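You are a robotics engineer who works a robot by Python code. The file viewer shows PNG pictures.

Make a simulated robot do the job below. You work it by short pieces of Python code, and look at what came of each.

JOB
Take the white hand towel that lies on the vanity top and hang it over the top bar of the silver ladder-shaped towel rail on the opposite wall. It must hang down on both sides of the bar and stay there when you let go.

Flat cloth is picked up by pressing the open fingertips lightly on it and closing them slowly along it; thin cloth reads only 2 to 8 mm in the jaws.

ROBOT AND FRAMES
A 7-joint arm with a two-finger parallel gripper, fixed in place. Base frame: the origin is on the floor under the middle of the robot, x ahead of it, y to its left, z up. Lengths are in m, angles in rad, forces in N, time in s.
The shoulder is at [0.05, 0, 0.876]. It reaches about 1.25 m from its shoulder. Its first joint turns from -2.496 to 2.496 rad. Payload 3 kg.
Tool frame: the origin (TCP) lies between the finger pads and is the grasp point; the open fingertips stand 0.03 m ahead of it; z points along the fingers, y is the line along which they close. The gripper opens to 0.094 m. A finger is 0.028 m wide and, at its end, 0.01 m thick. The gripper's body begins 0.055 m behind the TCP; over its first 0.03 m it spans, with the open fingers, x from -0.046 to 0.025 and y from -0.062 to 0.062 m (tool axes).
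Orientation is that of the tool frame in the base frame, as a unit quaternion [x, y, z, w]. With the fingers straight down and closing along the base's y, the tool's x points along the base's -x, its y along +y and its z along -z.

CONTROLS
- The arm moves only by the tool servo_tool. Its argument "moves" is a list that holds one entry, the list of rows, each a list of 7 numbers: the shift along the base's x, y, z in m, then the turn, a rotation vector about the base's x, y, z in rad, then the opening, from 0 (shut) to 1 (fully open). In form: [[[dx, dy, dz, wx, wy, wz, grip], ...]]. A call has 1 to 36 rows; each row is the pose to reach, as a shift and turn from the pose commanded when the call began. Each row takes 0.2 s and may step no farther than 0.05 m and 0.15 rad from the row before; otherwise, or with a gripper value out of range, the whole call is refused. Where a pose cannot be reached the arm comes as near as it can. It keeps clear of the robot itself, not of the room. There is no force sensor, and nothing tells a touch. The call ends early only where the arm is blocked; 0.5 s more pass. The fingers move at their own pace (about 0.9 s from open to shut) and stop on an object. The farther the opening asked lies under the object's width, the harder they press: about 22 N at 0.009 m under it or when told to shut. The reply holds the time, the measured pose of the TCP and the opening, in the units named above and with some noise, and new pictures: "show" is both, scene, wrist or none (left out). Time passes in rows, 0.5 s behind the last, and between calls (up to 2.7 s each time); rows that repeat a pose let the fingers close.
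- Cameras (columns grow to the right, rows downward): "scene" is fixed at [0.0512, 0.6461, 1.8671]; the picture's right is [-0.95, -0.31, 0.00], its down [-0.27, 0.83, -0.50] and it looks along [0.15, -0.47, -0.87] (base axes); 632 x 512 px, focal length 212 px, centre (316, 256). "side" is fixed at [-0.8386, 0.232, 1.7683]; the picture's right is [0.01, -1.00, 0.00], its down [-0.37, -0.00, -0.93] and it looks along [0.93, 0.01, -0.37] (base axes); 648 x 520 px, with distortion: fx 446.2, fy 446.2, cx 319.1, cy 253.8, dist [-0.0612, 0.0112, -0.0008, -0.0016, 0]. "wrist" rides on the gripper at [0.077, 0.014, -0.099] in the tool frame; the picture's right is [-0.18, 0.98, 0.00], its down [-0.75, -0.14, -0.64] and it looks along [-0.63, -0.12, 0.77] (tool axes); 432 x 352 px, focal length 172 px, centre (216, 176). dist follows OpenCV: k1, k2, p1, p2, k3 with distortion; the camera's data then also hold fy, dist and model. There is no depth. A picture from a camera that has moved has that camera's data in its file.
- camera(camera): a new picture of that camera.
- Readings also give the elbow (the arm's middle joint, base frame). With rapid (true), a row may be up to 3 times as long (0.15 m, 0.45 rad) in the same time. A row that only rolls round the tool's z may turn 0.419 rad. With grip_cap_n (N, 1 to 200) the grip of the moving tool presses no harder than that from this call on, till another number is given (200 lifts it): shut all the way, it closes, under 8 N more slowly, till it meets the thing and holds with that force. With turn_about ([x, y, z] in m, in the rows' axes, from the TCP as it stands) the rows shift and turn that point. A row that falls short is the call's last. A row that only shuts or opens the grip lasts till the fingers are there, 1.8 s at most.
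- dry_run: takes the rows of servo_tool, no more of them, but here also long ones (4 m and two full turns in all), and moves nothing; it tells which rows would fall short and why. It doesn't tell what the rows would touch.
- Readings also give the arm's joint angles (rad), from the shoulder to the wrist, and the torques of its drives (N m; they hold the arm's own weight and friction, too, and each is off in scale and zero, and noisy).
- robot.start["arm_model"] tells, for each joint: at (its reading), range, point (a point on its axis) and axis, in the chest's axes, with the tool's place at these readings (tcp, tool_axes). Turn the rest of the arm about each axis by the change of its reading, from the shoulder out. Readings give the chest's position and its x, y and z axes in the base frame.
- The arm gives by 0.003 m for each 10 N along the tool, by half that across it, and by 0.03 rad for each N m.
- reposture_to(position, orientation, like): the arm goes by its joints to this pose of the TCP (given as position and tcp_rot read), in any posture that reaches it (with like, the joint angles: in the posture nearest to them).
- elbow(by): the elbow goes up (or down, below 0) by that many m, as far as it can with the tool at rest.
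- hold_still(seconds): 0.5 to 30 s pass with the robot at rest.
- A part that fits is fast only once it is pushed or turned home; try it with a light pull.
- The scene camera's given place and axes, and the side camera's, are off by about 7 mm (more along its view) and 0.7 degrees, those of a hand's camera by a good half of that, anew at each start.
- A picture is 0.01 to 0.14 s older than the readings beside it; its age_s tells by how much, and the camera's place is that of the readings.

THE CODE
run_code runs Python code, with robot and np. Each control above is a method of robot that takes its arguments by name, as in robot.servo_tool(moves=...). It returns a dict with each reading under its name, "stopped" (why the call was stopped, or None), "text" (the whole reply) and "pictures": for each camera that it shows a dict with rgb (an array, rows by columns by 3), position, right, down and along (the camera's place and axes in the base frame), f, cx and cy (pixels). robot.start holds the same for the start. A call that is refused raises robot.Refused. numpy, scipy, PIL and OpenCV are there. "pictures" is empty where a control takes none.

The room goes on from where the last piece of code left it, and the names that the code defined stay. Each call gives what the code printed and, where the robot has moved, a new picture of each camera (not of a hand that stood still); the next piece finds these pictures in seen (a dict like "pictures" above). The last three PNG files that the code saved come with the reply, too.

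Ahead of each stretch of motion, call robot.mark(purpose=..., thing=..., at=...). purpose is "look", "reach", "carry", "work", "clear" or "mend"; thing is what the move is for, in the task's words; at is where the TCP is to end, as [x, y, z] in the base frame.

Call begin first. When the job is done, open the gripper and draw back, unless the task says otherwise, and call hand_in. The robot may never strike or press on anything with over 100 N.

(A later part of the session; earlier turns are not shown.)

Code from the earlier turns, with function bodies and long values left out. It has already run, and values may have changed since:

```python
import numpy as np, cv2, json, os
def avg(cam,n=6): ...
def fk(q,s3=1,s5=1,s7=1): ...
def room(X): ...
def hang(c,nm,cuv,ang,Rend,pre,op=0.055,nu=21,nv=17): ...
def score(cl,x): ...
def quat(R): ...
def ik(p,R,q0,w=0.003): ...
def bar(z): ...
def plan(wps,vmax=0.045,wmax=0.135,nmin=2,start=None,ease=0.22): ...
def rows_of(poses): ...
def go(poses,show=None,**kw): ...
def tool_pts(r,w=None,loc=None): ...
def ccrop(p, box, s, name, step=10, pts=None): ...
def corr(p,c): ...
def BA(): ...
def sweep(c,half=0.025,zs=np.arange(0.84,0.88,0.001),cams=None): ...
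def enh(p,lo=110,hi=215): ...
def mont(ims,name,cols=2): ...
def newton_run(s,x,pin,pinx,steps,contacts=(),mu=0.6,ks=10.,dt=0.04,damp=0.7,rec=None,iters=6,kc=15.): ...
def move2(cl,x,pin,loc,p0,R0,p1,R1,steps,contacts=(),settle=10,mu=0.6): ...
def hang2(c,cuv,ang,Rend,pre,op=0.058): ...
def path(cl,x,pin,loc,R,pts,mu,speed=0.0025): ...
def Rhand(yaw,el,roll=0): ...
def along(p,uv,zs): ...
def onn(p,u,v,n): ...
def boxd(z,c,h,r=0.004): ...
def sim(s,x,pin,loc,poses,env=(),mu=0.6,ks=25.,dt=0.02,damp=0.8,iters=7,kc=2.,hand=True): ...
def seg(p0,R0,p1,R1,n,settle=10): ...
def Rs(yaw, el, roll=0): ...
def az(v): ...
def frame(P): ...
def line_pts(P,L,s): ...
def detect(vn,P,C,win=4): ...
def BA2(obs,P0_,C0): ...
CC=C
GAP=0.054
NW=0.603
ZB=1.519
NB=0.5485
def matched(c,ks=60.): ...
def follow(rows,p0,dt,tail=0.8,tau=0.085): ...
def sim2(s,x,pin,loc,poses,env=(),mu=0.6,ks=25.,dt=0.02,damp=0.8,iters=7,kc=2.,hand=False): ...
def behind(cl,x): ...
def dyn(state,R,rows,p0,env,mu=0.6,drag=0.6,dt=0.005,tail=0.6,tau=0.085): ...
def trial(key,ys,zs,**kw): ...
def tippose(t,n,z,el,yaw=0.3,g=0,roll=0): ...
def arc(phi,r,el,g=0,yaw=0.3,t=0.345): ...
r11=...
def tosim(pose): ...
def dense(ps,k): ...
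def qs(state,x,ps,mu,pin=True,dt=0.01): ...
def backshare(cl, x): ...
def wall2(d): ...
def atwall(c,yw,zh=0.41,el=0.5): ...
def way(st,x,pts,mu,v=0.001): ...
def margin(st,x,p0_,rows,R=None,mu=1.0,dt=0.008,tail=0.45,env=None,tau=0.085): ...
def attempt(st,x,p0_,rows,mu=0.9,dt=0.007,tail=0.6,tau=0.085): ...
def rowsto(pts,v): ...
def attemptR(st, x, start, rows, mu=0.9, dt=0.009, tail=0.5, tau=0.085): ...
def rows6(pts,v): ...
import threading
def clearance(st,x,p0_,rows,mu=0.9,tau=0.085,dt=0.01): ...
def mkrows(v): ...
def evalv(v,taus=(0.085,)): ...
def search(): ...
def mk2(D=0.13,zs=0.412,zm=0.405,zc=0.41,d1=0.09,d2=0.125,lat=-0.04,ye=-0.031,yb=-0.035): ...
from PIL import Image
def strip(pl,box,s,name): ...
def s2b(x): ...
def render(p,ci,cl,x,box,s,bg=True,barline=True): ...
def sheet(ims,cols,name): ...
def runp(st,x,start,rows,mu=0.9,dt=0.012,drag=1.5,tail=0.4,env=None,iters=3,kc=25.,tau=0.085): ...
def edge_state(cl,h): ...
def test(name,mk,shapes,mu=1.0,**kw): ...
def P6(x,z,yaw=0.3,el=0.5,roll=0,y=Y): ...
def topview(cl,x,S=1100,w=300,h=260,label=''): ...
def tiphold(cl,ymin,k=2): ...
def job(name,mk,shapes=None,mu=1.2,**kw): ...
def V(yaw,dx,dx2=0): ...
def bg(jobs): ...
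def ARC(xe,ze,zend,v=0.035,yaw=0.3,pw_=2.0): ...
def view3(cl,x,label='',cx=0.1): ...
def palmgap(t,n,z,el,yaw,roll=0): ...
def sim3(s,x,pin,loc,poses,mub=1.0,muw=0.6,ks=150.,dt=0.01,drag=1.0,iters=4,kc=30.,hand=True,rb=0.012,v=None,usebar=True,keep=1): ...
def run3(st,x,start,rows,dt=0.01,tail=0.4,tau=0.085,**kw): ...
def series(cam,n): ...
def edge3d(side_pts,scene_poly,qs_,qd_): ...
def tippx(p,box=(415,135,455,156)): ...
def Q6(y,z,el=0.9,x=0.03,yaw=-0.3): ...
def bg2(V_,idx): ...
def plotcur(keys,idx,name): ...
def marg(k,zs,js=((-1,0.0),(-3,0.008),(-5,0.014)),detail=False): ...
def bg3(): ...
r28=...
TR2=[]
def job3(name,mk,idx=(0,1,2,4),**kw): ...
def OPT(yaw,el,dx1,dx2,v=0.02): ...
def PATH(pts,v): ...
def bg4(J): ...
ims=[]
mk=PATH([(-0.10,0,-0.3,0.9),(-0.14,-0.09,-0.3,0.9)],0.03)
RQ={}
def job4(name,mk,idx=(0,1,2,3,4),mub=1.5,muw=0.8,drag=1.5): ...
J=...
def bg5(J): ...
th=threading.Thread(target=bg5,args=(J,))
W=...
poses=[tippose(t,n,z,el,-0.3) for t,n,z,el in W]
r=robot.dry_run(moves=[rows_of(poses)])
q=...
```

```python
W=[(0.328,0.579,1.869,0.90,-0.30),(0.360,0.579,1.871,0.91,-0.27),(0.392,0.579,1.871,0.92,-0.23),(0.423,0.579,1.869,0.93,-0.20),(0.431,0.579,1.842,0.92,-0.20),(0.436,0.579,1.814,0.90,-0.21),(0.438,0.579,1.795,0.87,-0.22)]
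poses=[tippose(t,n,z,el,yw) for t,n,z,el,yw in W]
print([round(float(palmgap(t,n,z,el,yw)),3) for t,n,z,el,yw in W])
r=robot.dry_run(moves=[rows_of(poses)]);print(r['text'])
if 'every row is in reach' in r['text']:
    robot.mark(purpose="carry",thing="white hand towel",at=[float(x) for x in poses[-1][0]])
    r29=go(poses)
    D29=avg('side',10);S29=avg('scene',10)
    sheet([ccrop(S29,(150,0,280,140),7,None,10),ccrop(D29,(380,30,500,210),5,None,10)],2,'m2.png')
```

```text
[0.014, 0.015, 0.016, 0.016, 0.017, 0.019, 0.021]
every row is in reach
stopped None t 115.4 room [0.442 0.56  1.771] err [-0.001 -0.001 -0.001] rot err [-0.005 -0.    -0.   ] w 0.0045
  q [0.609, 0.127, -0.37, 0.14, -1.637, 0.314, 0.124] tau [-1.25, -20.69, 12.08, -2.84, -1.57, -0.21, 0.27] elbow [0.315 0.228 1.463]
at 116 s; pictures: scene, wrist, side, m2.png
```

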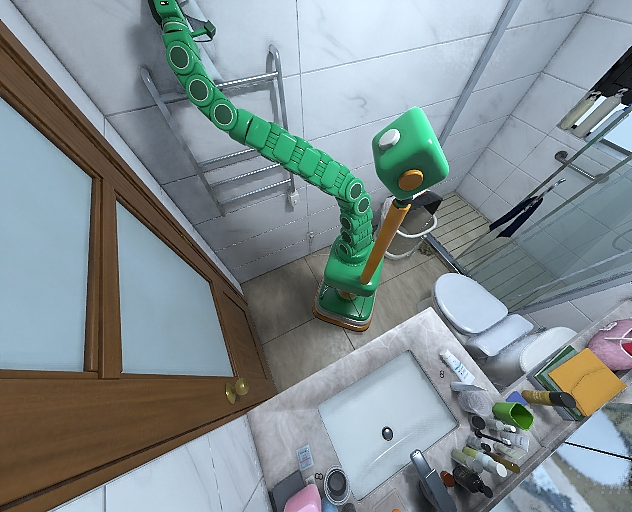

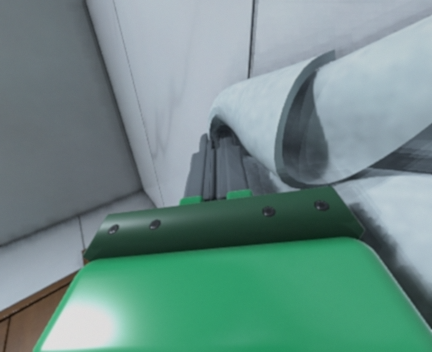

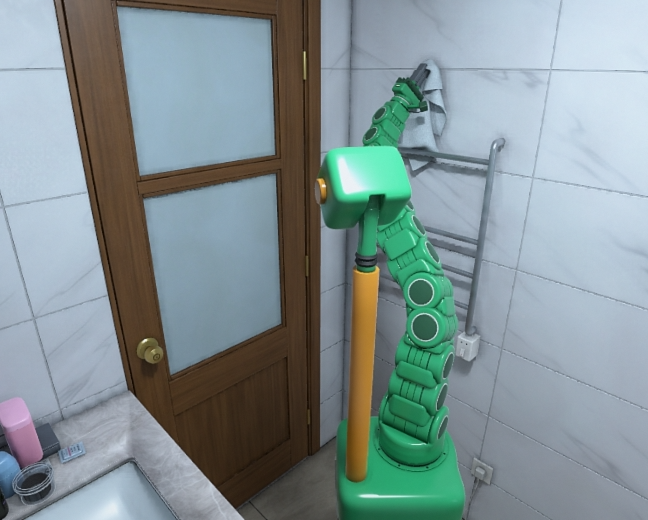

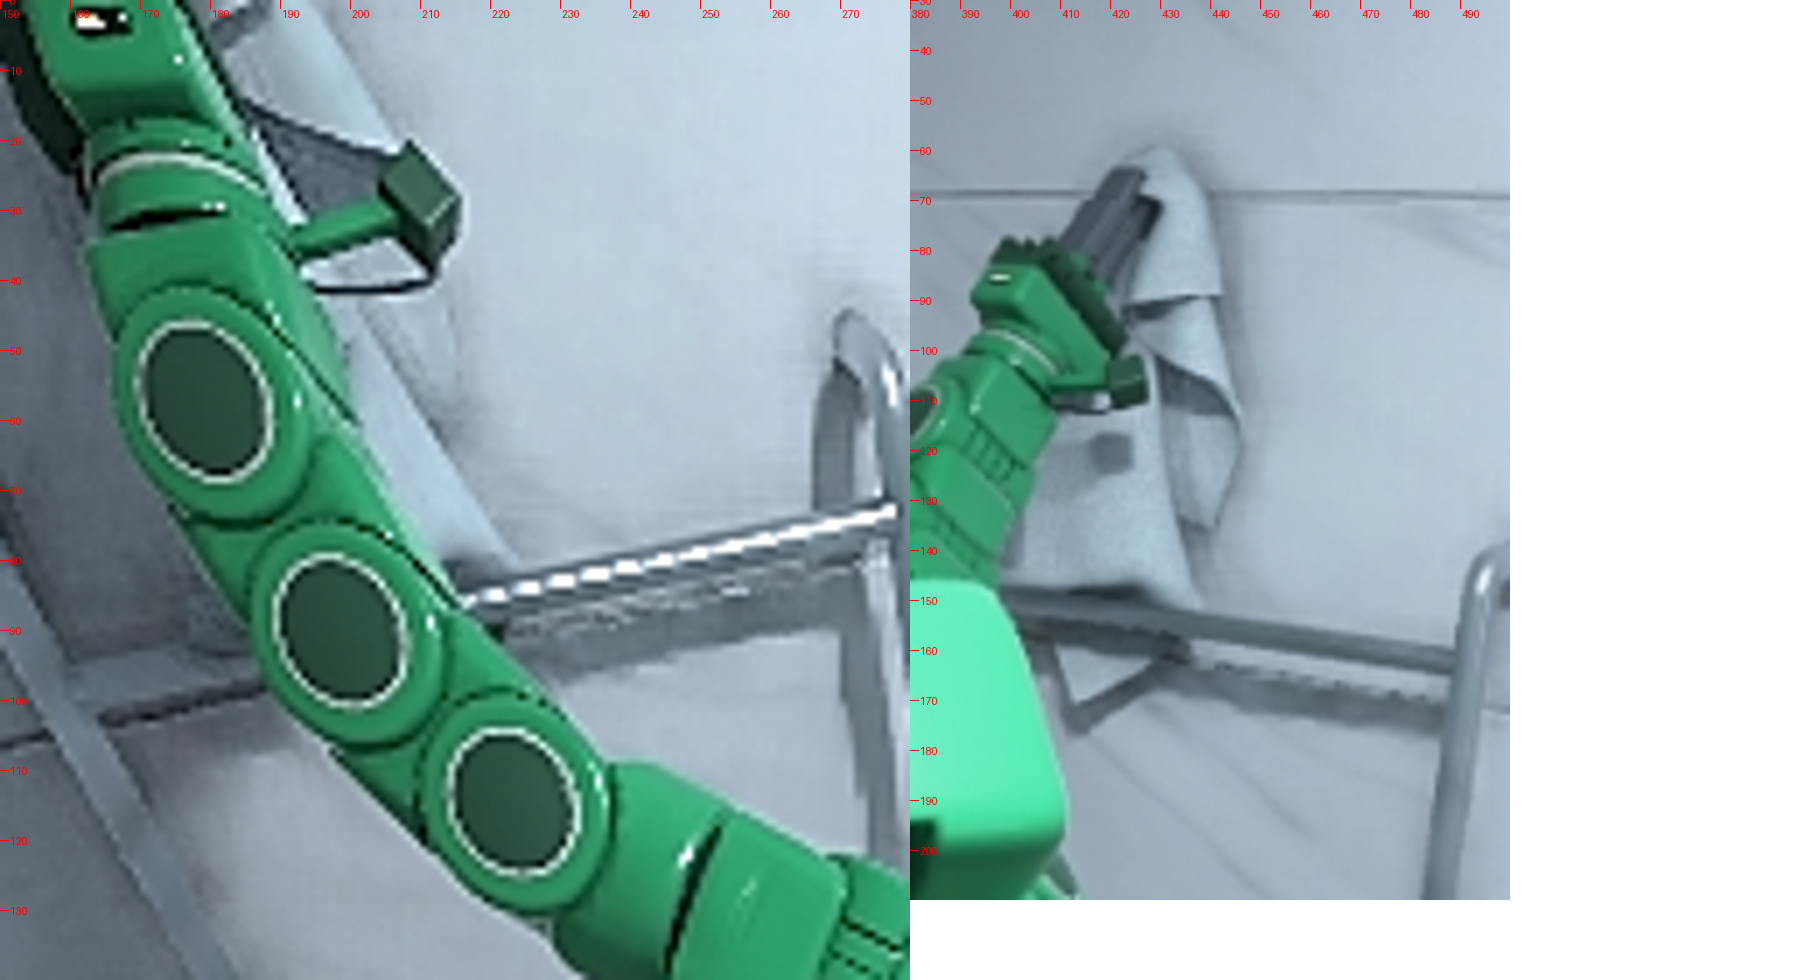

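```python
S29=avg('scene',24);D29=avg('side',14)
ccrop(enh(S29,55,140),(155,60,215,120),16,'m.png',5)
ccrop(enh(D29,60,190),(390,125,450,185),16,'m2.png',5)
qs_=corr(S29,CC[0]);qd_=corr(D29,CC[1])
print(room(onn(qd_,414,171,0.575)),room(onn(qd_,438,152,0.58)),room(onn(qs_,180,91,0.55)))
```

```text
[0.449 0.575 1.446] [0.363 0.58  1.523] [0.521 0.55  1.527]
at 116 s; pictures: m.png, m2.png
```

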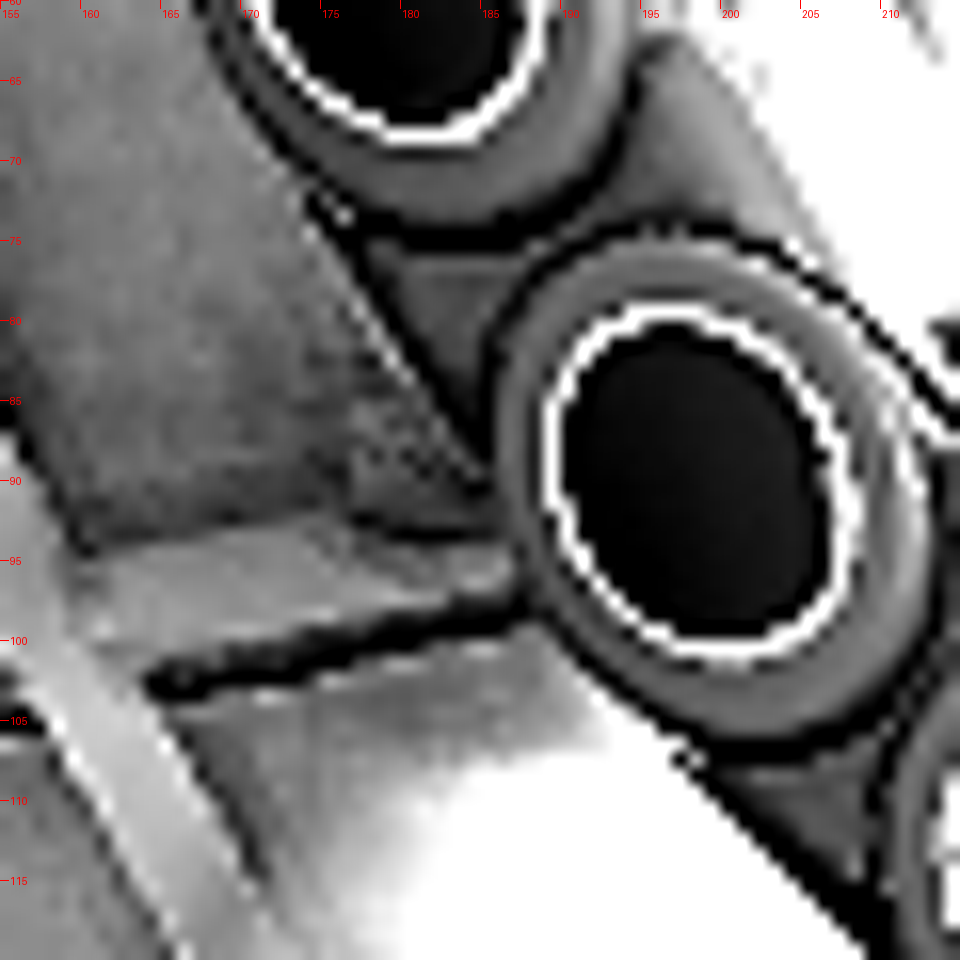

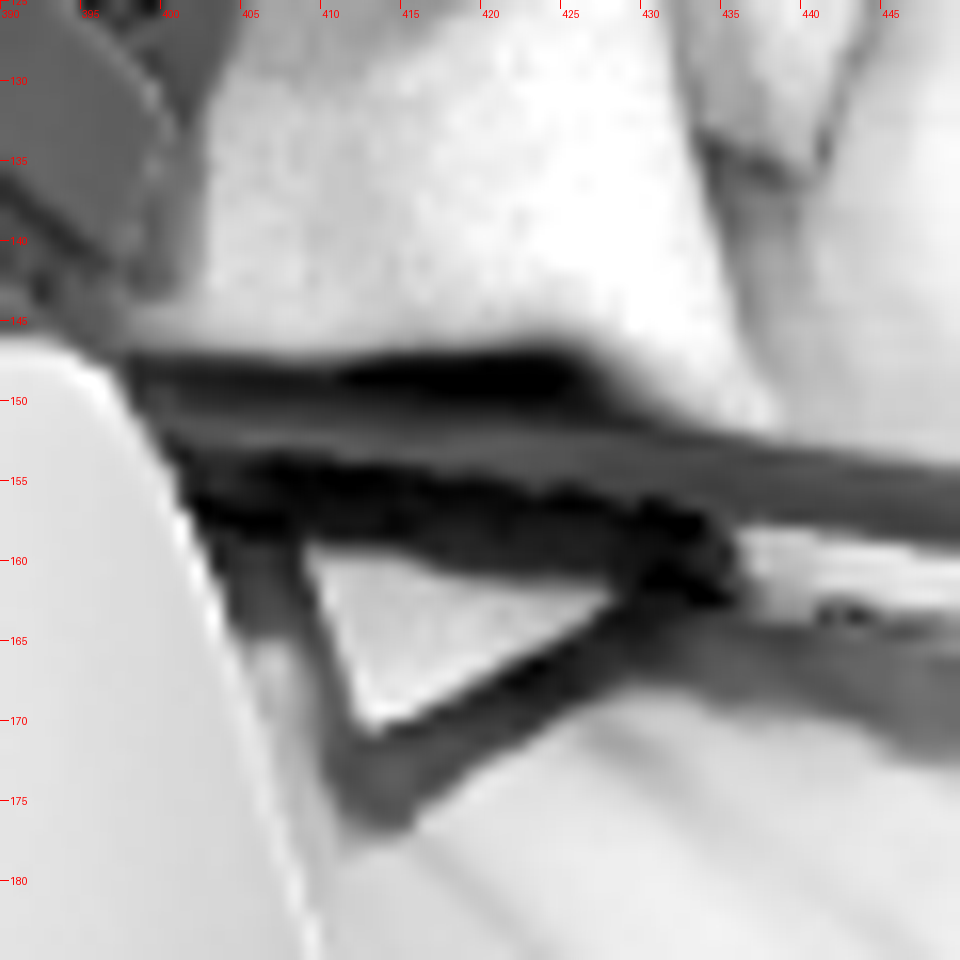

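```python
rows29=[[0.345-t,n-NW,z-ZB-0.003,yw,el,0] for t,n,z,el,yw in W];s29=rows29[-1]
ST29=[]
def bg6():
    for i in range(5):
        for mub,muw,dz in ((2.0,0.4,-0.008),(2.0,0.8,-0.015)):
            st,x,s_=TR2[i];rr=[list(r_) for r_ in rows29]
            for k in range(4): rr[k][2]+=dz
            x1,h=run3(st,x,s_,rr,dt=0.015,drag=1.5,mub=mub,muw=muw,tail=0.7);ST29.append((st,x1,edge_state(st[0],h),mub,muw))
th=threading.Thread(target=bg6);th.start();th.join(110)
for k,a in enumerate(ST29): print(k,a[2:],a[1][a[0][0].idx[-1,-1]])
sheet([ccrop(D29,(385,55,465,185),4,None,20)]+[render(D29,1,a[0][0],a[1],(385,55,465,185),4,False) for a in ST29],6,'m.png')
```

```text
0 ('BBBBBBooooooooooBBB', 2.0, 0.4) [-0.001 -0.027 -0.044]
1 ('BBBBBBoooFFFFoooooB', 2.0, 0.8) [ 0.021 -0.024 -0.014]
2 ('BBBBBBBBoooooBBBBBB', 2.0, 0.4) [-0.088 -0.037 -0.088]
3 ('BBBBBBBBBBBBoBBBBBB', 2.0, 0.8) [-0.037 -0.027 -0.082]
4 ('oooBBooooooooooooBB', 2.0, 0.4) [ 0.018 -0.027 -0.027]
5 ('ooBBBBooooooooooooo', 2.0, 0.8) [ 0.04  -0.056  0.012]
6 ('oooooooooooooBBBBBB', 2.0, 0.4) [-0.112 -0.025 -0.08 ]
7 ('BBBBBBBBooooooBBBBB', 2.0, 0.8) [ 0.007 -0.02  -0.071]
8 ('BBBBBBBooooFFFFFFFF', 2.0, 0.4) [ 0.055 -0.078 -0.025]
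9 ('BBBBBBBBBoooooooooB', 2.0, 0.8) [ 0.054 -0.032 -0.009]
at 116 s; pictures: m.png
```

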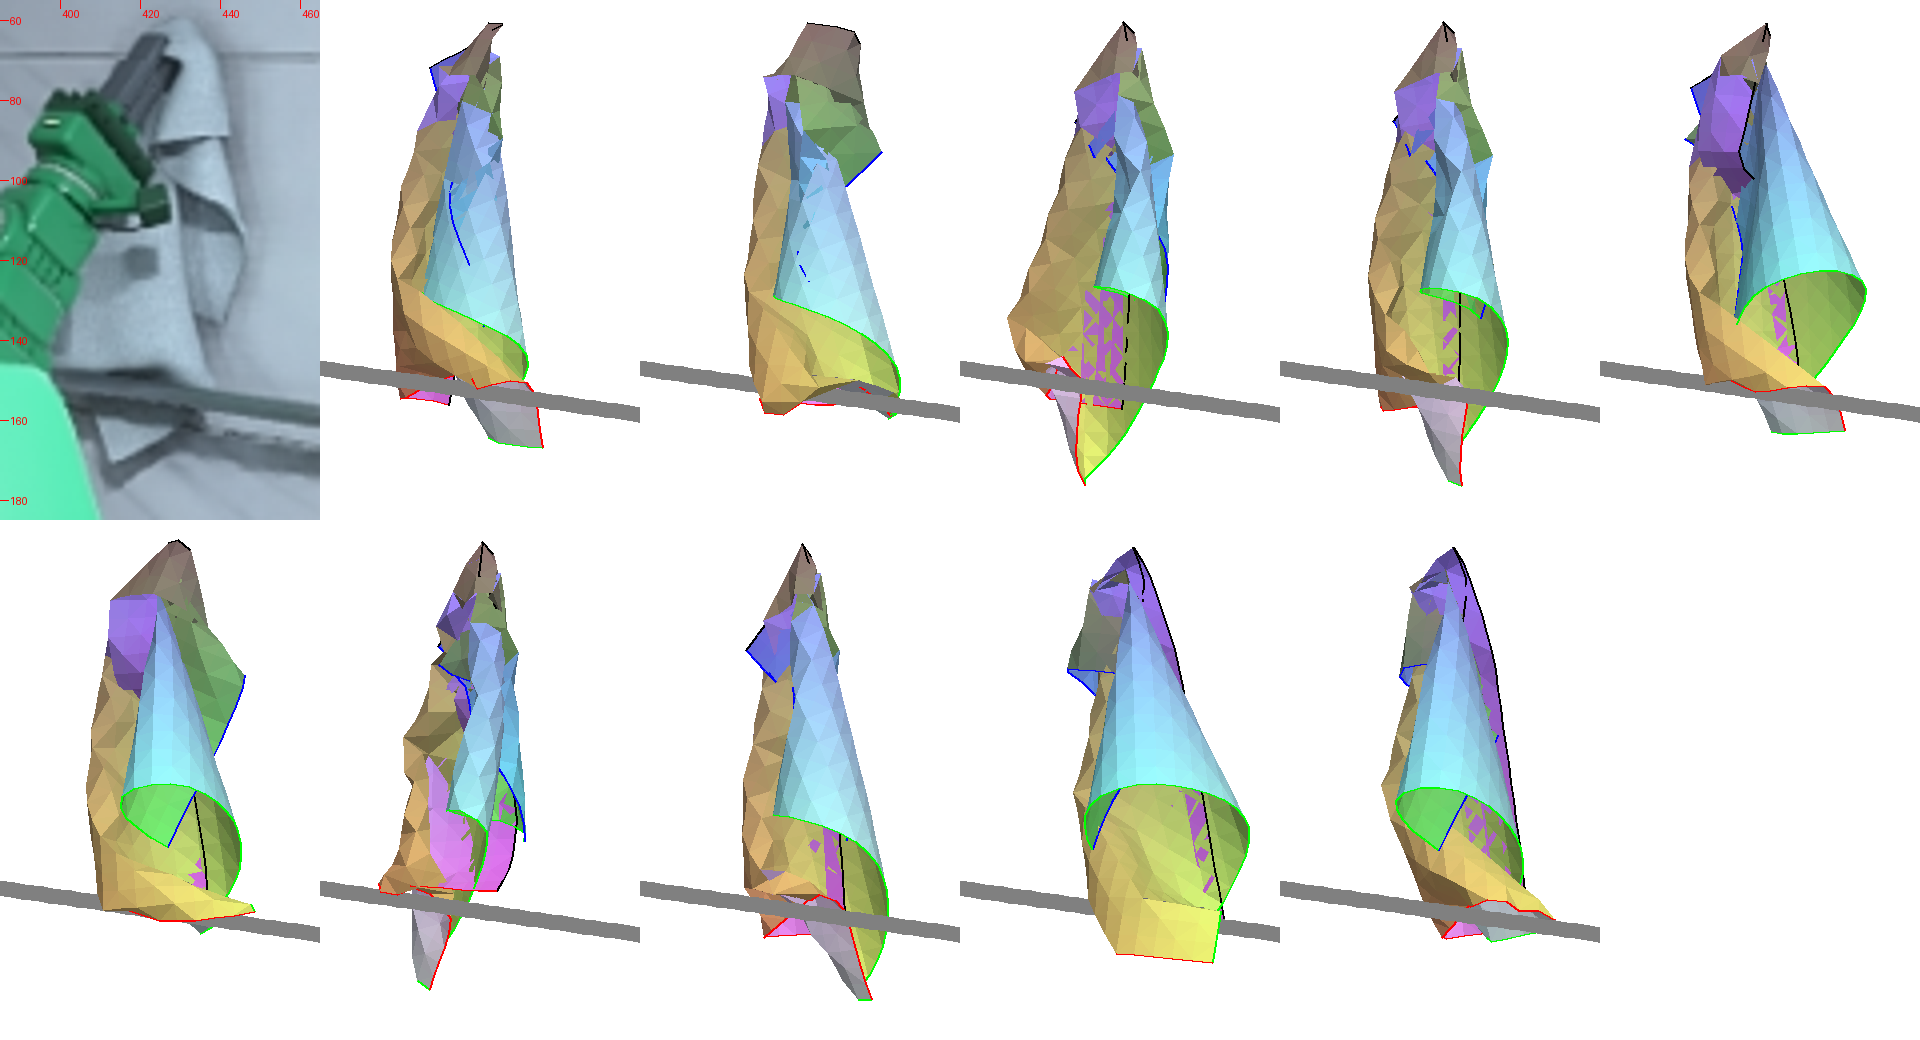

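```python
RQ={}
def job5(name,pts,v,idx=(2,3,6,7,0,4)):
    out=[]
    for i in idx:
        st,x,_,mub,muw=ST29[i];rows=rows6([s29]+[[0.345-t,-0.025,z,yw,el,0] for t,z,yw,el in pts],v)
        x1,h=run3(st,x,s29,rows,dt=0.018,drag=1.5,mub=1.5,muw=0.7,iters=4);out.append((edge_state(st[0],h),x1))
    RQ[name]=out
J=[('R level',[(0.27,0.275,-0.3,0.87),(0.28,0.23,-0.3,0.8)],0.03),
   ('R lift',[(0.38,0.31,-0.3,0.88),(0.27,0.305,-0.3,0.88),(0.28,0.23,-0.3,0.8)],0.03),
   ('R down',[(0.27,0.21,-0.3,0.8)],0.03),
   ('lift',[(0.438,0.325,-0.3,0.88),(0.438,0.23,-0.3,0.8)],0.025),
   ('R lift, L',[(0.38,0.315,-0.3,0.88),(0.28,0.32,-0.3,0.88),(0.40,0.315,-0.3,0.88),(0.42,0.23,-0.3,0.8)],0.032)]
def bg7(J):
    for a in J: job5(*a)
th=threading.Thread(target=bg7,args=(J,));th.start();th.join(115)
```

```text
at 116 s; pictures: none, as the robot has not moved
```

```python
th.join(115)
for k,v in RQ.items(): print(k.ljust(12),[a for a,b in v])
```

```text
R level      ['BBBBBBBBBBBBBBBBBBB', 'BBBBBBBBBBBBBBBBBBB', 'BBBBBBBBBBBBBBBBBBB', 'FFFFFFBBooooBBFFFFF', 'BBBBBBoooooooooBBBB', "BBBBBBBBooo'''oooBB"]
R lift       ['BBBBBBBBBBBBBBBBBBB', 'BBBBBBBBBBBBBBBBBBB', 'BBBooooooooooBBBBBB', 'BBBBBBBBBBBBBBBBBBB', 'BBBBBBBooooooooBBBB', "BBBBBBBoooo'''oooBB"]
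R down       ['BBBBBBBBBBBBBBBBBBB', 'BBBBBBBBBBBFBFBBBBB', 'oooooooooooooBBFFFF', 'BBBBBBBBoooooBBBBBB', 'BBBBBooooooooooBBBB', 'BBBBBBooooooooooooB']
lift         ['BBBBBBBBBooooBBBFFF', 'BBBBBBBBBBBBBBBBBBB', '^oooooooooooBBBBBBB', 'BBBBBBBBBBoBBBBFFFF', 'ooooooooFooooooBBBB', '^^^^oooooFoooooooBB']
R lift, L    ['BBBBBBBBBBBBBBBBBBB', 'BBBBBBBBBBBBBBBBBBB', 'BBBBBBBBBBBBBBBBBBB', 'BBBBBooooooooBBBBBB', 'BBBBBBoooooooooooBB', 'BBBBBBBBBBBBooooooB']
at 116 s; pictures: none, as the robot has not moved
```

```python
wps=[tippose(0.38,0.579,1.812,0.87,-0.27),tippose(0.275,0.579,1.808,0.85,-0.3)]
poses=plan(wps,vmax=0.032,wmax=0.1,ease=0.15)
print(len(poses),[room(p+0.03*R[:,2]).round(3).tolist() for p,R,g in poses])
r=robot.dry_run(moves=[rows_of(poses)]);print(r['text'])
if 'every row is in reach' in r['text']:
    robot.mark(purpose="mend",thing="white hand towel",at=[float(x) for x in poses[-1][0]])
    r30=go(poses)
    D30=avg('side',10);S30=avg('scene',10)
    sheet([ccrop(S30,(170,0,300,140),7,None,10),ccrop(D30,(400,30,520,210),5,None,10)],2,'m2.png')
```

```text
7 [[0.425, 0.579, 1.799], [0.399, 0.579, 1.808], [0.371, 0.579, 1.813], [0.343, 0.579, 1.815], [0.316, 0.579, 1.813], [0.288, 0.579, 1.81], [0.275, 0.579, 1.808]]
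every row is in reach
stopped None t 117.8 room [0.282 0.56  1.784] err [ 0.001 -0.    -0.001] rot err [0.    0.001 0.006] w 0.0045
  q [0.744, 0.014, -0.353, 0.271, -1.752, 0.25, 0.548] tau [-1.22, -16.65, 9.74, -2.47, -1.07, -0.08, 0.18] elbow [0.253 0.169 1.498]
at 118 s; pictures: scene, wrist, side, m2.png
```

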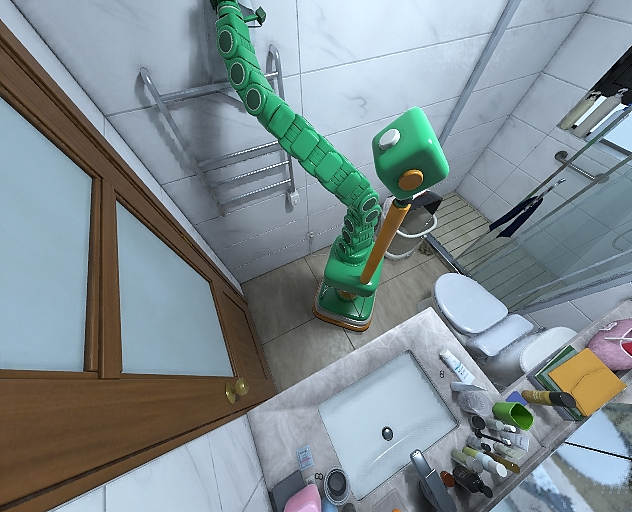

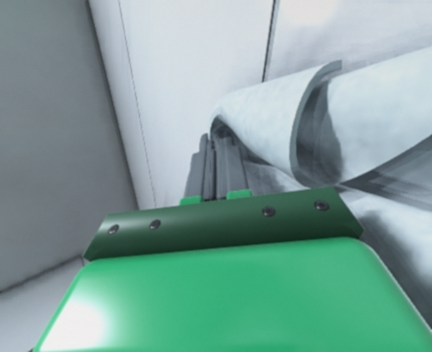

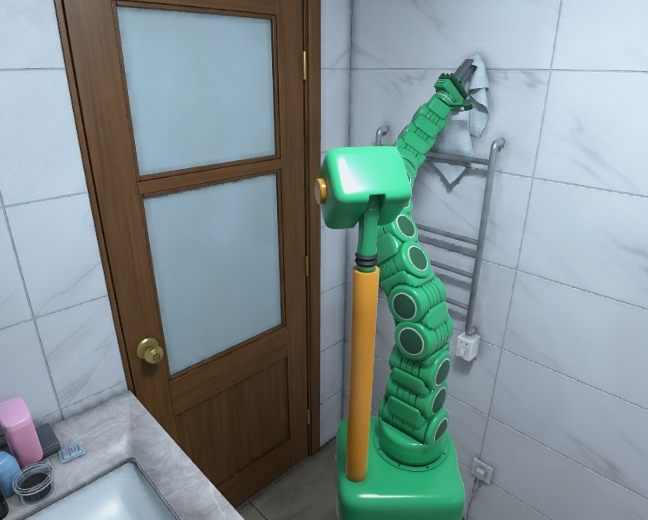

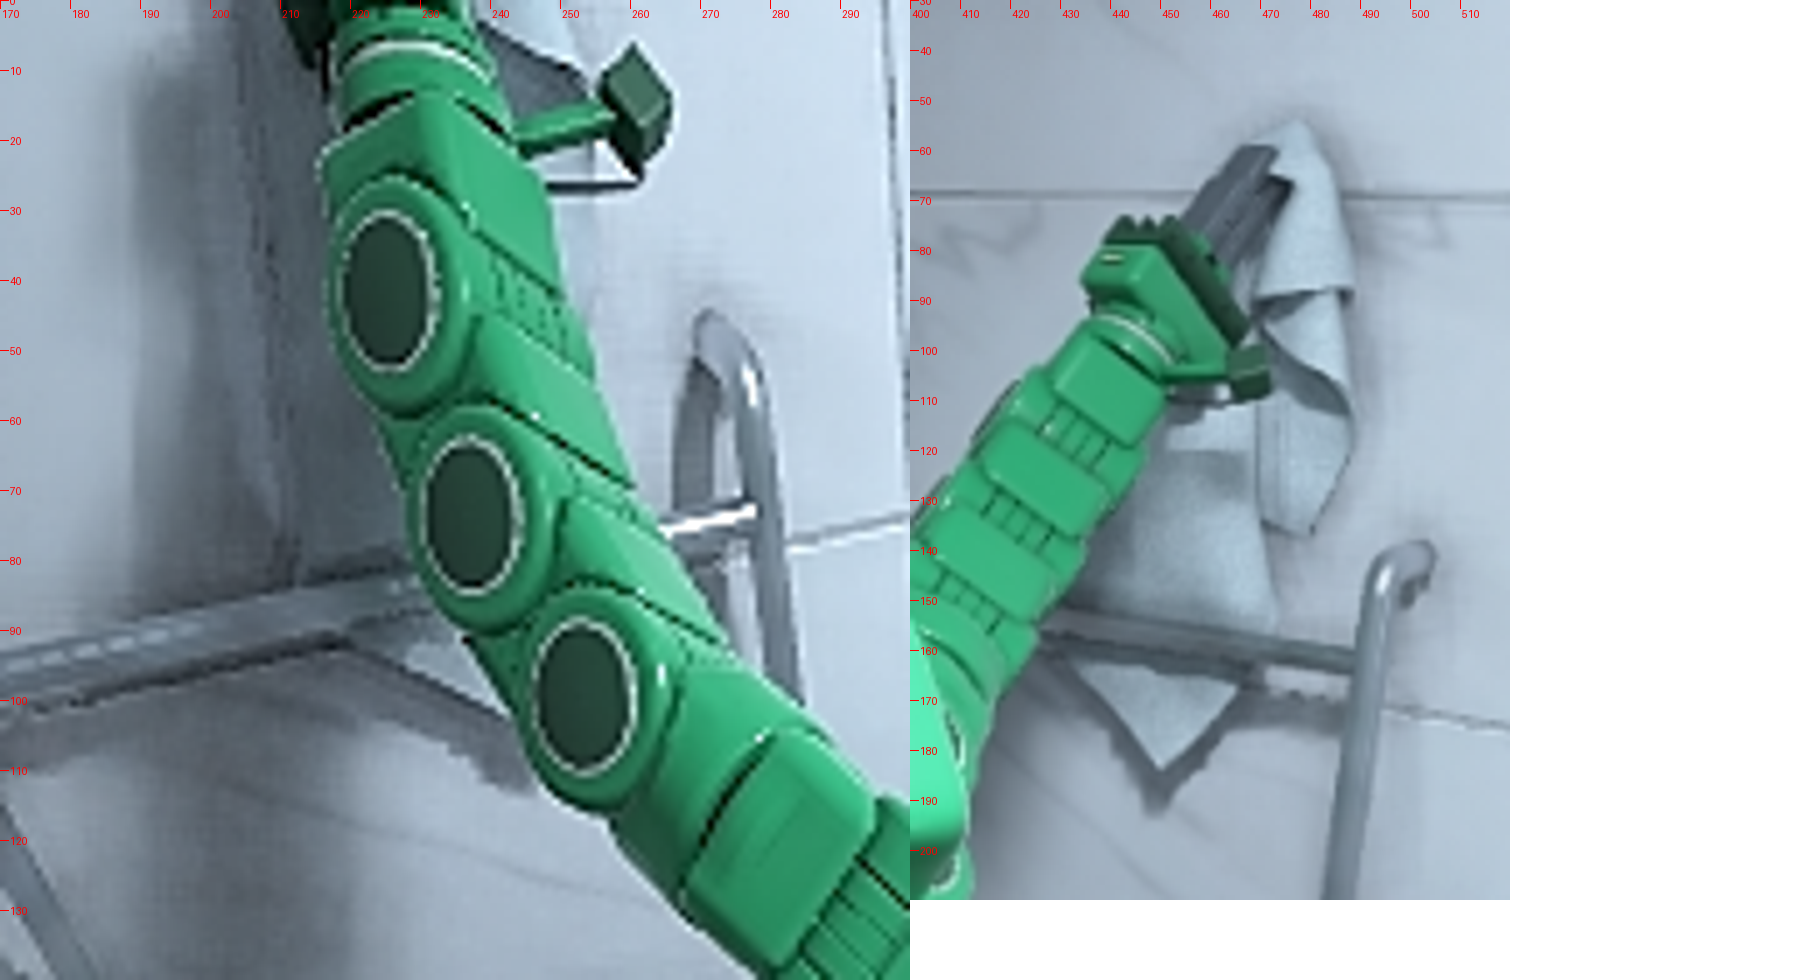

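```python
wps=[tippose(0.297,0.579,1.755,0.68,-0.17),tippose(0.372,0.578,1.66,0.12,0.28)]
poses=plan(wps,vmax=0.017,wmax=0.1,ease=0.12)
q=np.array(r30['joint angles'])
for p,R,g in poses:
    q,e1,e2=ik(p,R,q);P_=np.array([room(k) for k in fk(q)[2][-7:-1]]);dbar=np.hypot(P_[:,1]-NB,P_[:,2]-ZB).min()
    c=np.array([room(p+R@[x,y,zz]) for x in (-0.046,0.025) for y in (-0.062,0.062) for zz in (-0.055,-0.085)])
    f_=[p+R@[x,y,0.03] for x in (-0.014,0.014) for y in (-0.012,0.012)]
    print(room(p+0.03*R[:,2]),'palm gap',round(NW-c[:,1].max(),3),'palm-bar',round(np.hypot(c[:,1]-NB,c[:,2]-ZB).min(),3),'tip gap',round(NW-max(room(k)[1] for k in f_),3),'links-bar',round(dbar,3))
r=robot.dry_run(moves=[rows_of(poses)]);print(r['text'])
if 'every row is in reach' in r['text']:
    robot.mark(purpose="carry",thing="white hand towel",at=[float(x) for x in poses[-1][0]])
    r31=go(poses)
    D31=avg('side',8);S31=avg('scene',10)
    sheet([ccrop(S31,(160,0,300,170),6,None,10),ccrop(D31,(390,70,510,250),5,None,10)],2,'m2.png')
```

```text
[0.277 0.579 1.802] palm gap 0.022 palm-bar 0.157 tip gap 0.012 links-bar 0.164
[0.283 0.579 1.786] palm gap 0.029 palm-bar 0.142 tip gap 0.012 links-bar 0.165
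[0.29  0.579 1.769] palm gap 0.036 palm-bar 0.128 tip gap 0.013 links-bar 0.166
[0.298 0.579 1.753] palm gap 0.044 palm-bar 0.115 tip gap 0.014 links-bar 0.163
[0.307 0.579 1.737] palm gap 0.054 palm-bar 0.104 tip gap 0.015 links-bar 0.163
[0.317 0.58  1.723] palm gap 0.064 palm-bar 0.098 tip gap 0.017 links-bar 0.164
[0.327 0.58  1.71 ] palm gap 0.072 palm-bar 0.096 tip gap 0.018 links-bar 0.167
[0.337 0.58  1.698] palm gap 0.078 palm-bar 0.093 tip gap 0.018 links-bar 0.17
[0.347 0.58  1.686] palm gap 0.082 palm-bar 0.088 tip gap 0.018 links-bar 0.173
[0.358 0.579 1.675] palm gap 0.087 palm-bar 0.084 tip gap 0.019 links-bar 0.175
[0.368 0.578 1.664] palm gap 0.091 palm-bar 0.08 tip gap 0.019 links-bar 0.176
[0.372 0.578 1.66 ] palm gap 0.092 palm-bar 0.079 tip gap 0.02 links-bar 0.176
every row is in reach
stopped None t 120.8 room [0.365 0.55  1.657] err [0.001 0.001 0.   ] rot err [-0.002  0.001 -0.004] w 0.0045
  q [0.03, -0.012, -0.023, 0.333, -1.267, 0.168, -0.351] tau [-0.85, -17.73, -2.47, -4.96, -1.25, -0.93, 0.28] elbow [0.132 0.121 1.561]
at 123 s; pictures: scene, wrist, side, m2.png
```

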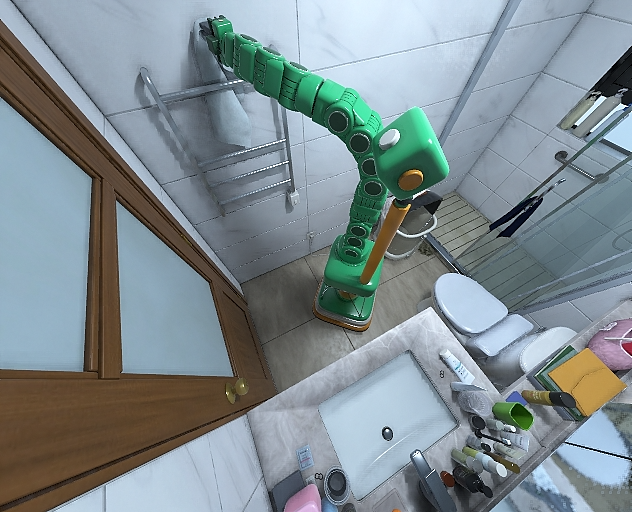

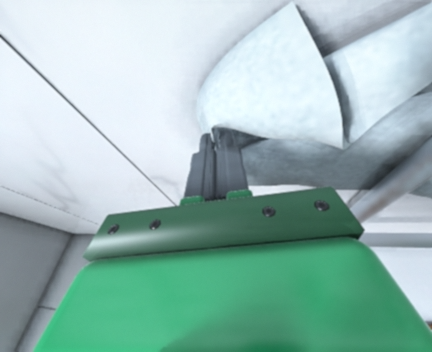

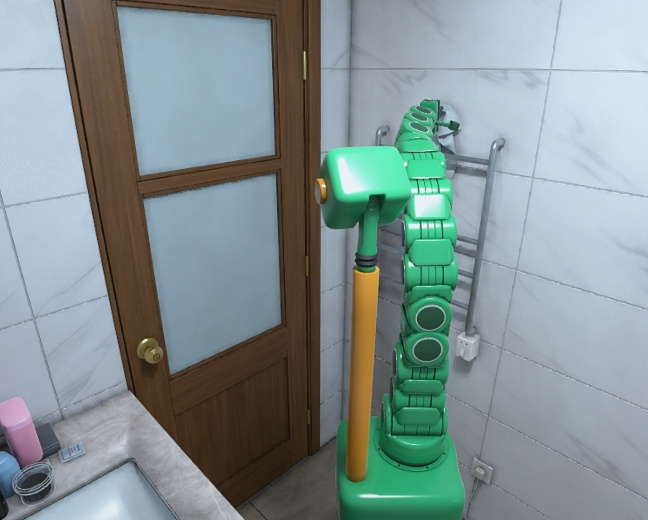

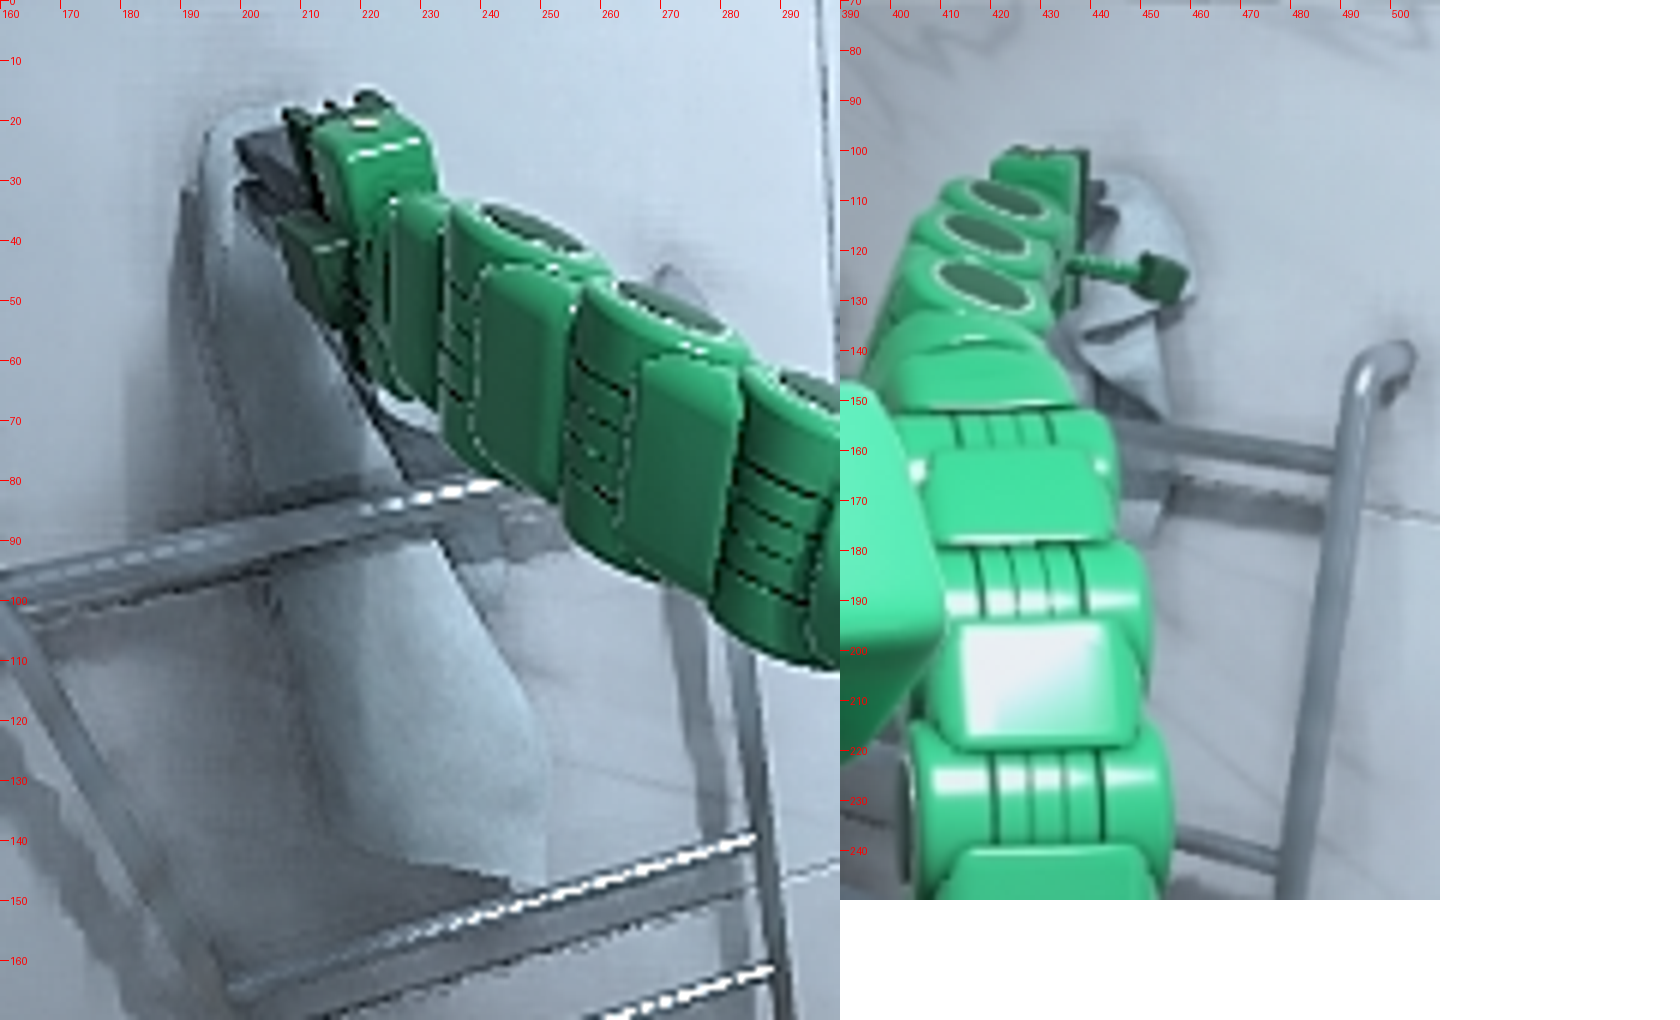

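```python
S31=avg('scene',12);qs_=corr(S31,CC[0])
print([room(onn(qs_,*uv,0.575)).round(3).tolist() for uv in ((249,148),(220,141),(251,122),(243,98))])
def arcS(phi,r,el,x=0.0,yaw=0.3):
    a=np.deg2rad(phi);return [x,-GAP-r*np.sin(a),r*np.cos(a),yaw,el,0]
def shares(cl,x):
    lo=x[:,2]<0;b=backshare(cl,x);return b
FED3=[]
def bg8():
    for i in (0,1):
        st,x,s_=TR2[i];mk=PATH([(-0.13,0,-0.3,0.9),(-0.14,-0.09,-0.3,0.9)],0.03);rr=mk(s_)
        x1,h=run3(st,x,s_,rr,dt=0.015,drag=1.5,mub=0.3,muw=0.5);e=list(rr[-1]);sF=[e[0],-0.025,0.156,0.3,0.08,0]
        x2,h=run3(st,x1,e,rows6([e,sF],0.02),dt=0.02,drag=2,mub=0.2,muw=0.2,tail=0.6);FED3.append((st,x2,sF));print(edge_state(st[0],h),backshare(st[0],x2),x2[:,2].min().round(3))
th=threading.Thread(target=bg8);th.start();th.join(100)
for mu in (0.1,0.3):
    st,x,sF=FED3[0];X0=sF[0]
    pts=[sF,arcS(25,0.15,-0.1,X0),arcS(60,0.147,-0.35,X0),arcS(100,0.144,-0.6,X0),arcS(146,0.142,-0.85,X0)]
    x1,h=run3(st,x,sF,rows6(pts,0.035),dt=0.02,drag=1.5,mub=mu,muw=mu,tail=1.0)
    print(mu,[ (backshare(st[0],k),round(float(k[st[0].idx[-1,-1],2]),3)) for k in h[::15]])
```

```text
[[0.345, 0.575, 1.255], [0.459, 0.575, 1.321], [0.305, 0.575, 1.363], [0.313, 0.575, 1.456]]
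BBBBBBBBFFFBBBBBBBB 0.98 -0.217
BBBBBBBBBBBBBBBBBBB 0.99 -0.212
0.1 [(0.98, -0.217), (0.88, -0.215), (0.65, -0.203), (0.58, -0.187), (0.49, -0.174), (0.41, -0.162), (0.36, -0.159), (0.35, -0.155), (0.32, -0.14), (0.29, -0.13), (0.27, -0.108), (0.26, -0.086)]
0.3 [(0.98, -0.217), (0.89, -0.216), (0.66, -0.202), (0.59, -0.185), (0.5, -0.173), (0.45, -0.159), (0.4, -0.15), (0.36, -0.158), (0.34, -0.152), (0.33, -0.145), (0.31, -0.144), (0.31, -0.144)]
at 123 s; pictures: none, as the robot has not moved
```

```python
RL={}
def lay(name,i,mu,ends):
    st,x,sF=FED3[i];X0=sF[0];s1=[X0,-0.025,0.141,0.28,0.12,0];cl=st[0]
    x,h=run3(st,x,sF,[s1],dt=0.02,drag=3,mub=0.2,muw=0.2,tail=0.4)
    pts=[s1]+[arcS(*e,X0) for e in ends]
    x1,h=run3(st,x,s1,rows6(pts,0.025),dt=0.02,drag=1.5,mub=mu,muw=mu,tail=0.5)
    e=pts[-1];tipz=lambda k:round(float(k[cl.idx[-1,-1],2]),3)
    x2,h2=sim3(cl,x1,[],st[3],[(np.array(e[:3]),Rs(*e[3:]))]*110,mub=mu,muw=mu,dt=0.015,drag=1.2,hand=False)
    front=x2[(x2[:,1]<-GAP)]
    RL[(name,i,mu)]=(x1,x2,f'start {tipz(x)} held {tipz(x1)} {backshare(cl,x1)} | free {tipz(h2[70])} {tipz(x2)} {backshare(cl,x2)} front {front[:,2].min() if len(front) else 0:.3f}')
ENDS={'r.11':[(20,0.13,0.0),(60,0.118,-0.15),(100,0.11,-0.3)],'r.09':[(20,0.125,0.0),(60,0.103,-0.15),(100,0.09,-0.3)],'r.07':[(20,0.12,0.0),(60,0.088,-0.15),(100,0.07,-0.3)]}
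def bg9():
    for mu in (0.15,0.5):
        for k,e in ENDS.items():
            for i in (0,1): lay(k,i,mu,e)
th=threading.Thread(target=bg9);th.start();th.join(115)
for k,v in RL.items(): print(k,v[2])
```

```text
('r.11', 0, 0.15) start -0.233 held -0.159 0.49 | free -0.042 -1.959 0.0 front -2.362
('r.11', 1, 0.15) start -0.222 held -0.194 0.54 | free -0.186 -0.186 0.51 front -0.200
('r.09', 0, 0.15) start -0.233 held -0.215 0.61 | free -0.229 -0.228 0.6 front -0.192
('r.09', 1, 0.15) start -0.222 held -0.205 0.62 | free -0.214 -0.215 0.64 front -0.215
('r.07', 0, 0.15) start -0.233 held -0.223 0.65 | free -0.443 -2.414 0.0 front -2.414
('r.07', 1, 0.15) start -0.222 held -0.215 0.69 | free -2.261 -5.63 0.0 front -5.630
('r.11', 0, 0.5) start -0.233 held -0.149 0.51 | free -0.136 -0.13 0.32 front -0.226
('r.11', 1, 0.5) start -0.222 held -0.18 0.58 | free -0.178 -0.178 0.55 front -0.141
('r.09', 0, 0.5) start -0.233 held -0.214 0.63 | free -0.212 -0.212 0.62 front -0.109
('r.09', 1, 0.5) start -0.222 held -0.198 0.64 | free -0.226 -0.228 0.69 front -0.180
('r.07', 0, 0.5) start -0.233 held -0.226 0.64 | free -0.233 -0.234 0.64 front -0.203
('r.07', 1, 0.5) start -0.222 held -0.224 0.7 | free -0.24 -0.241 0.73 front -0.201
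at 123 s; pictures: none, as the robot has not moved
```

```python
A1=[arc(20,0.125,0.0,yaw=0.25,t=0.375),arc(60,0.105,-0.15,yaw=0.2,t=0.378)]
A2=[arc(100,0.095,-0.3,yaw=0.15,t=0.38)]
pall=plan(A1+A2,vmax=0.022,wmax=0.1,ease=0.15)
r=robot.dry_run(moves=[rows_of(pall)]);print(r['text'],len(pall))
q=np.array(r31['joint angles']);hd=np.array([-0.035,0.155,1.56])
for p,R,g in pall:
    q,e1,e2=ik(p,R,q);P_=fk(q)[2];tp=room(p+0.03*R[:,2])
    print(tp,'r',round(float(np.hypot(tp[1]-NB,tp[2]-ZB)),3),q,round(e1,4),'head',np.linalg.norm(P_-hd,axis=1).min().round(3))
```

```text
every row is in reach 12
[0.372 0.572 1.659] r 0.142 [ 0.02  -0.017 -0.024  0.339 -1.261  0.169 -0.355] 0.0 head 0.204
[0.373 0.555 1.655] r 0.136 [-0.022 -0.025 -0.026  0.341 -1.222  0.189 -0.396] 0.0 head 0.195
[0.374 0.534 1.65 ] r 0.131 [-0.068 -0.034 -0.031  0.345 -1.18   0.212 -0.432] 0.0 head 0.184
[0.375 0.514 1.641] r 0.127 [-0.11  -0.042 -0.04   0.349 -1.14   0.233 -0.455] 0.0 head 0.173
[0.376 0.495 1.629] r 0.122 [-0.146 -0.049 -0.051  0.355 -1.103  0.253 -0.464] 0.0 head 0.164
[0.376 0.48  1.613] r 0.117 [-0.178 -0.055 -0.063  0.363 -1.069  0.27  -0.462] 0.0 head 0.155
[0.377 0.467 1.594] r 0.111 [-0.205 -0.06  -0.074  0.37  -1.036  0.286 -0.455] 0.0 head 0.148
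[0.378 0.458 1.573] r 0.106 [-0.229 -0.062 -0.082  0.377 -1.004  0.3   -0.446] 0.0 head 0.144
[0.379 0.454 1.551] r 0.1 [-0.246 -0.062 -0.085  0.383 -0.973  0.313 -0.439] 0.0 head 0.143
[0.379 0.453 1.528] r 0.095 [-0.256 -0.06  -0.085  0.387 -0.946  0.324 -0.432] 0.0 head 0.145
[0.38  0.454 1.509] r 0.095 [-0.261 -0.058 -0.083  0.391 -0.925  0.332 -0.427] 0.0 head 0.147
[0.38  0.455 1.503] r 0.095 [-0.262 -0.057 -0.082  0.392 -0.919  0.334 -0.425] 0.0 head 0.148
at 123 s; pictures: scene, wrist, side
```

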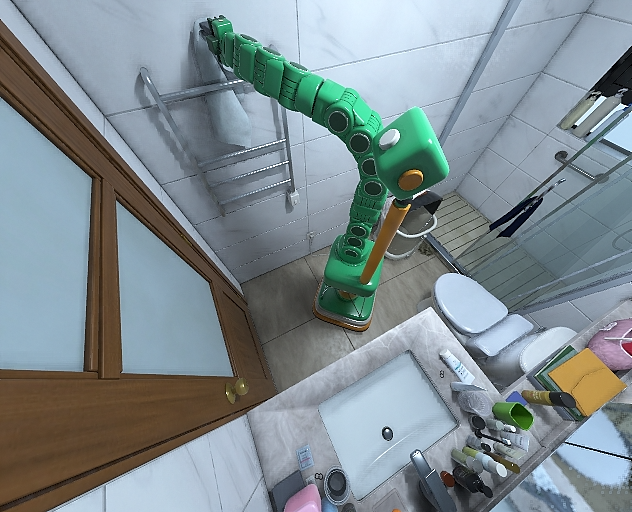

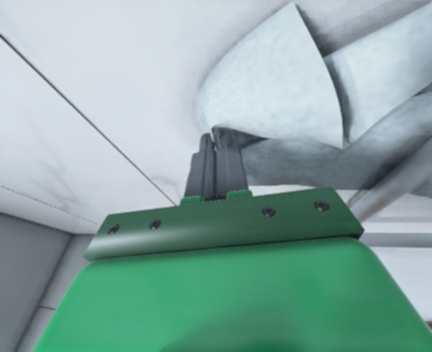

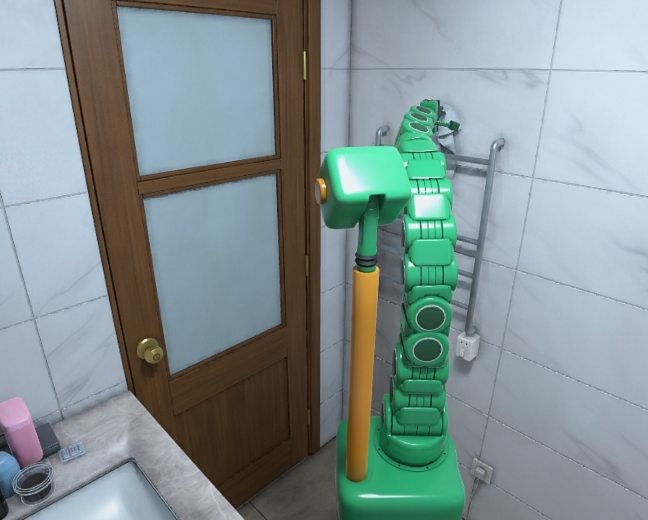

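```python
for yaw in (0.3,0.1,-0.1):
    s=''
    for el in (0.15,0.0,-0.15,-0.3):
        q=np.array(r31['joint angles']);ds=[]
        for e in ((30,0.12),(60,0.105),(100,0.095),(100,0.17)):
            p,R,g=arc(*e,el,yaw=yaw,t=0.38);q,e1,e2=ik(p,R,q);ds.append(np.linalg.norm(fk(q)[2]-hd,axis=1).min())
        s+=f' el {el:+.2f}: {np.round(ds,3)}'
    print(yaw,s)
print(r11['joint angles'],np.linalg.norm(fk(np.array(r11['joint angles']))[2]-hd,axis=1).min())
```

```text
0.3  el +0.15: [0.127 0.104 0.11  0.106] el +0.00: [0.16  0.125 0.106 0.093] el -0.15: [0.186 0.157 0.135 0.103] el -0.30: [0.206 0.18  0.166 0.127]
0.1  el +0.15: [0.136 0.116 0.13  0.12 ] el +0.00: [0.152 0.121 0.114 0.101] el -0.15: [0.174 0.14  0.125 0.101] el -0.30: [0.199 0.164 0.148 0.115]
-0.1  el +0.15: [0.165 0.144 0.153 0.134] el +0.00: [0.174 0.144 0.14  0.114] el -0.15: [0.194 0.157 0.143 0.109] el -0.30: [0.222 0.179 0.16  0.12 ]
[-0.079, -0.026, 0.014, 0.333, -0.401, 0.422, -1.026] 0.20740591192684393
at 123 s; pictures: none, as the robot has not moved
```

```python
A1=[arc(20,0.125,-0.08,yaw=0.27,t=0.375),arc(60,0.104,-0.3,yaw=0.25,t=0.378)]
poses=plan(A1,vmax=0.022,wmax=0.1,ease=0.15)
r=robot.dry_run(moves=[rows_of(poses)]);print(r['text'],len(poses))
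if 'every row is in reach' in r['text']:
    robot.mark(purpose="carry",thing="white hand towel",at=[float(x) for x in arc(100,0.095,-0.45,yaw=0.25,t=0.38)[0]])
    r32=go(poses)
    S32=avg('scene',10);D32=avg('side',6);W32=avg('wrist',4)
    sheet([ccrop(S31,(160,0,300,170),6,None,10),ccrop(S32,(160,0,300,170),6,None,10)],2,'m2.png')
    Image.fromarray(W32['rgb']).resize((864,704),Image.BICUBIC).save('a_wrist.png')
```

```text
every row is in reach 9
stopped None t 125.2 room [0.371 0.432 1.579] err [-0.     0.001 -0.   ] rot err [-0.003 -0.002  0.003] w 0.0045
  q [-0.393, -0.051, 0.019, 0.333, -1.037, 0.374, -0.623] tau [-1.07, -12.8, -5.49, -6.04, -1.94, -0.74, 0.22] elbow [0.095 0.073 1.572]
at 126 s; pictures: scene, wrist, side, m2.png, a_wrist.png
```

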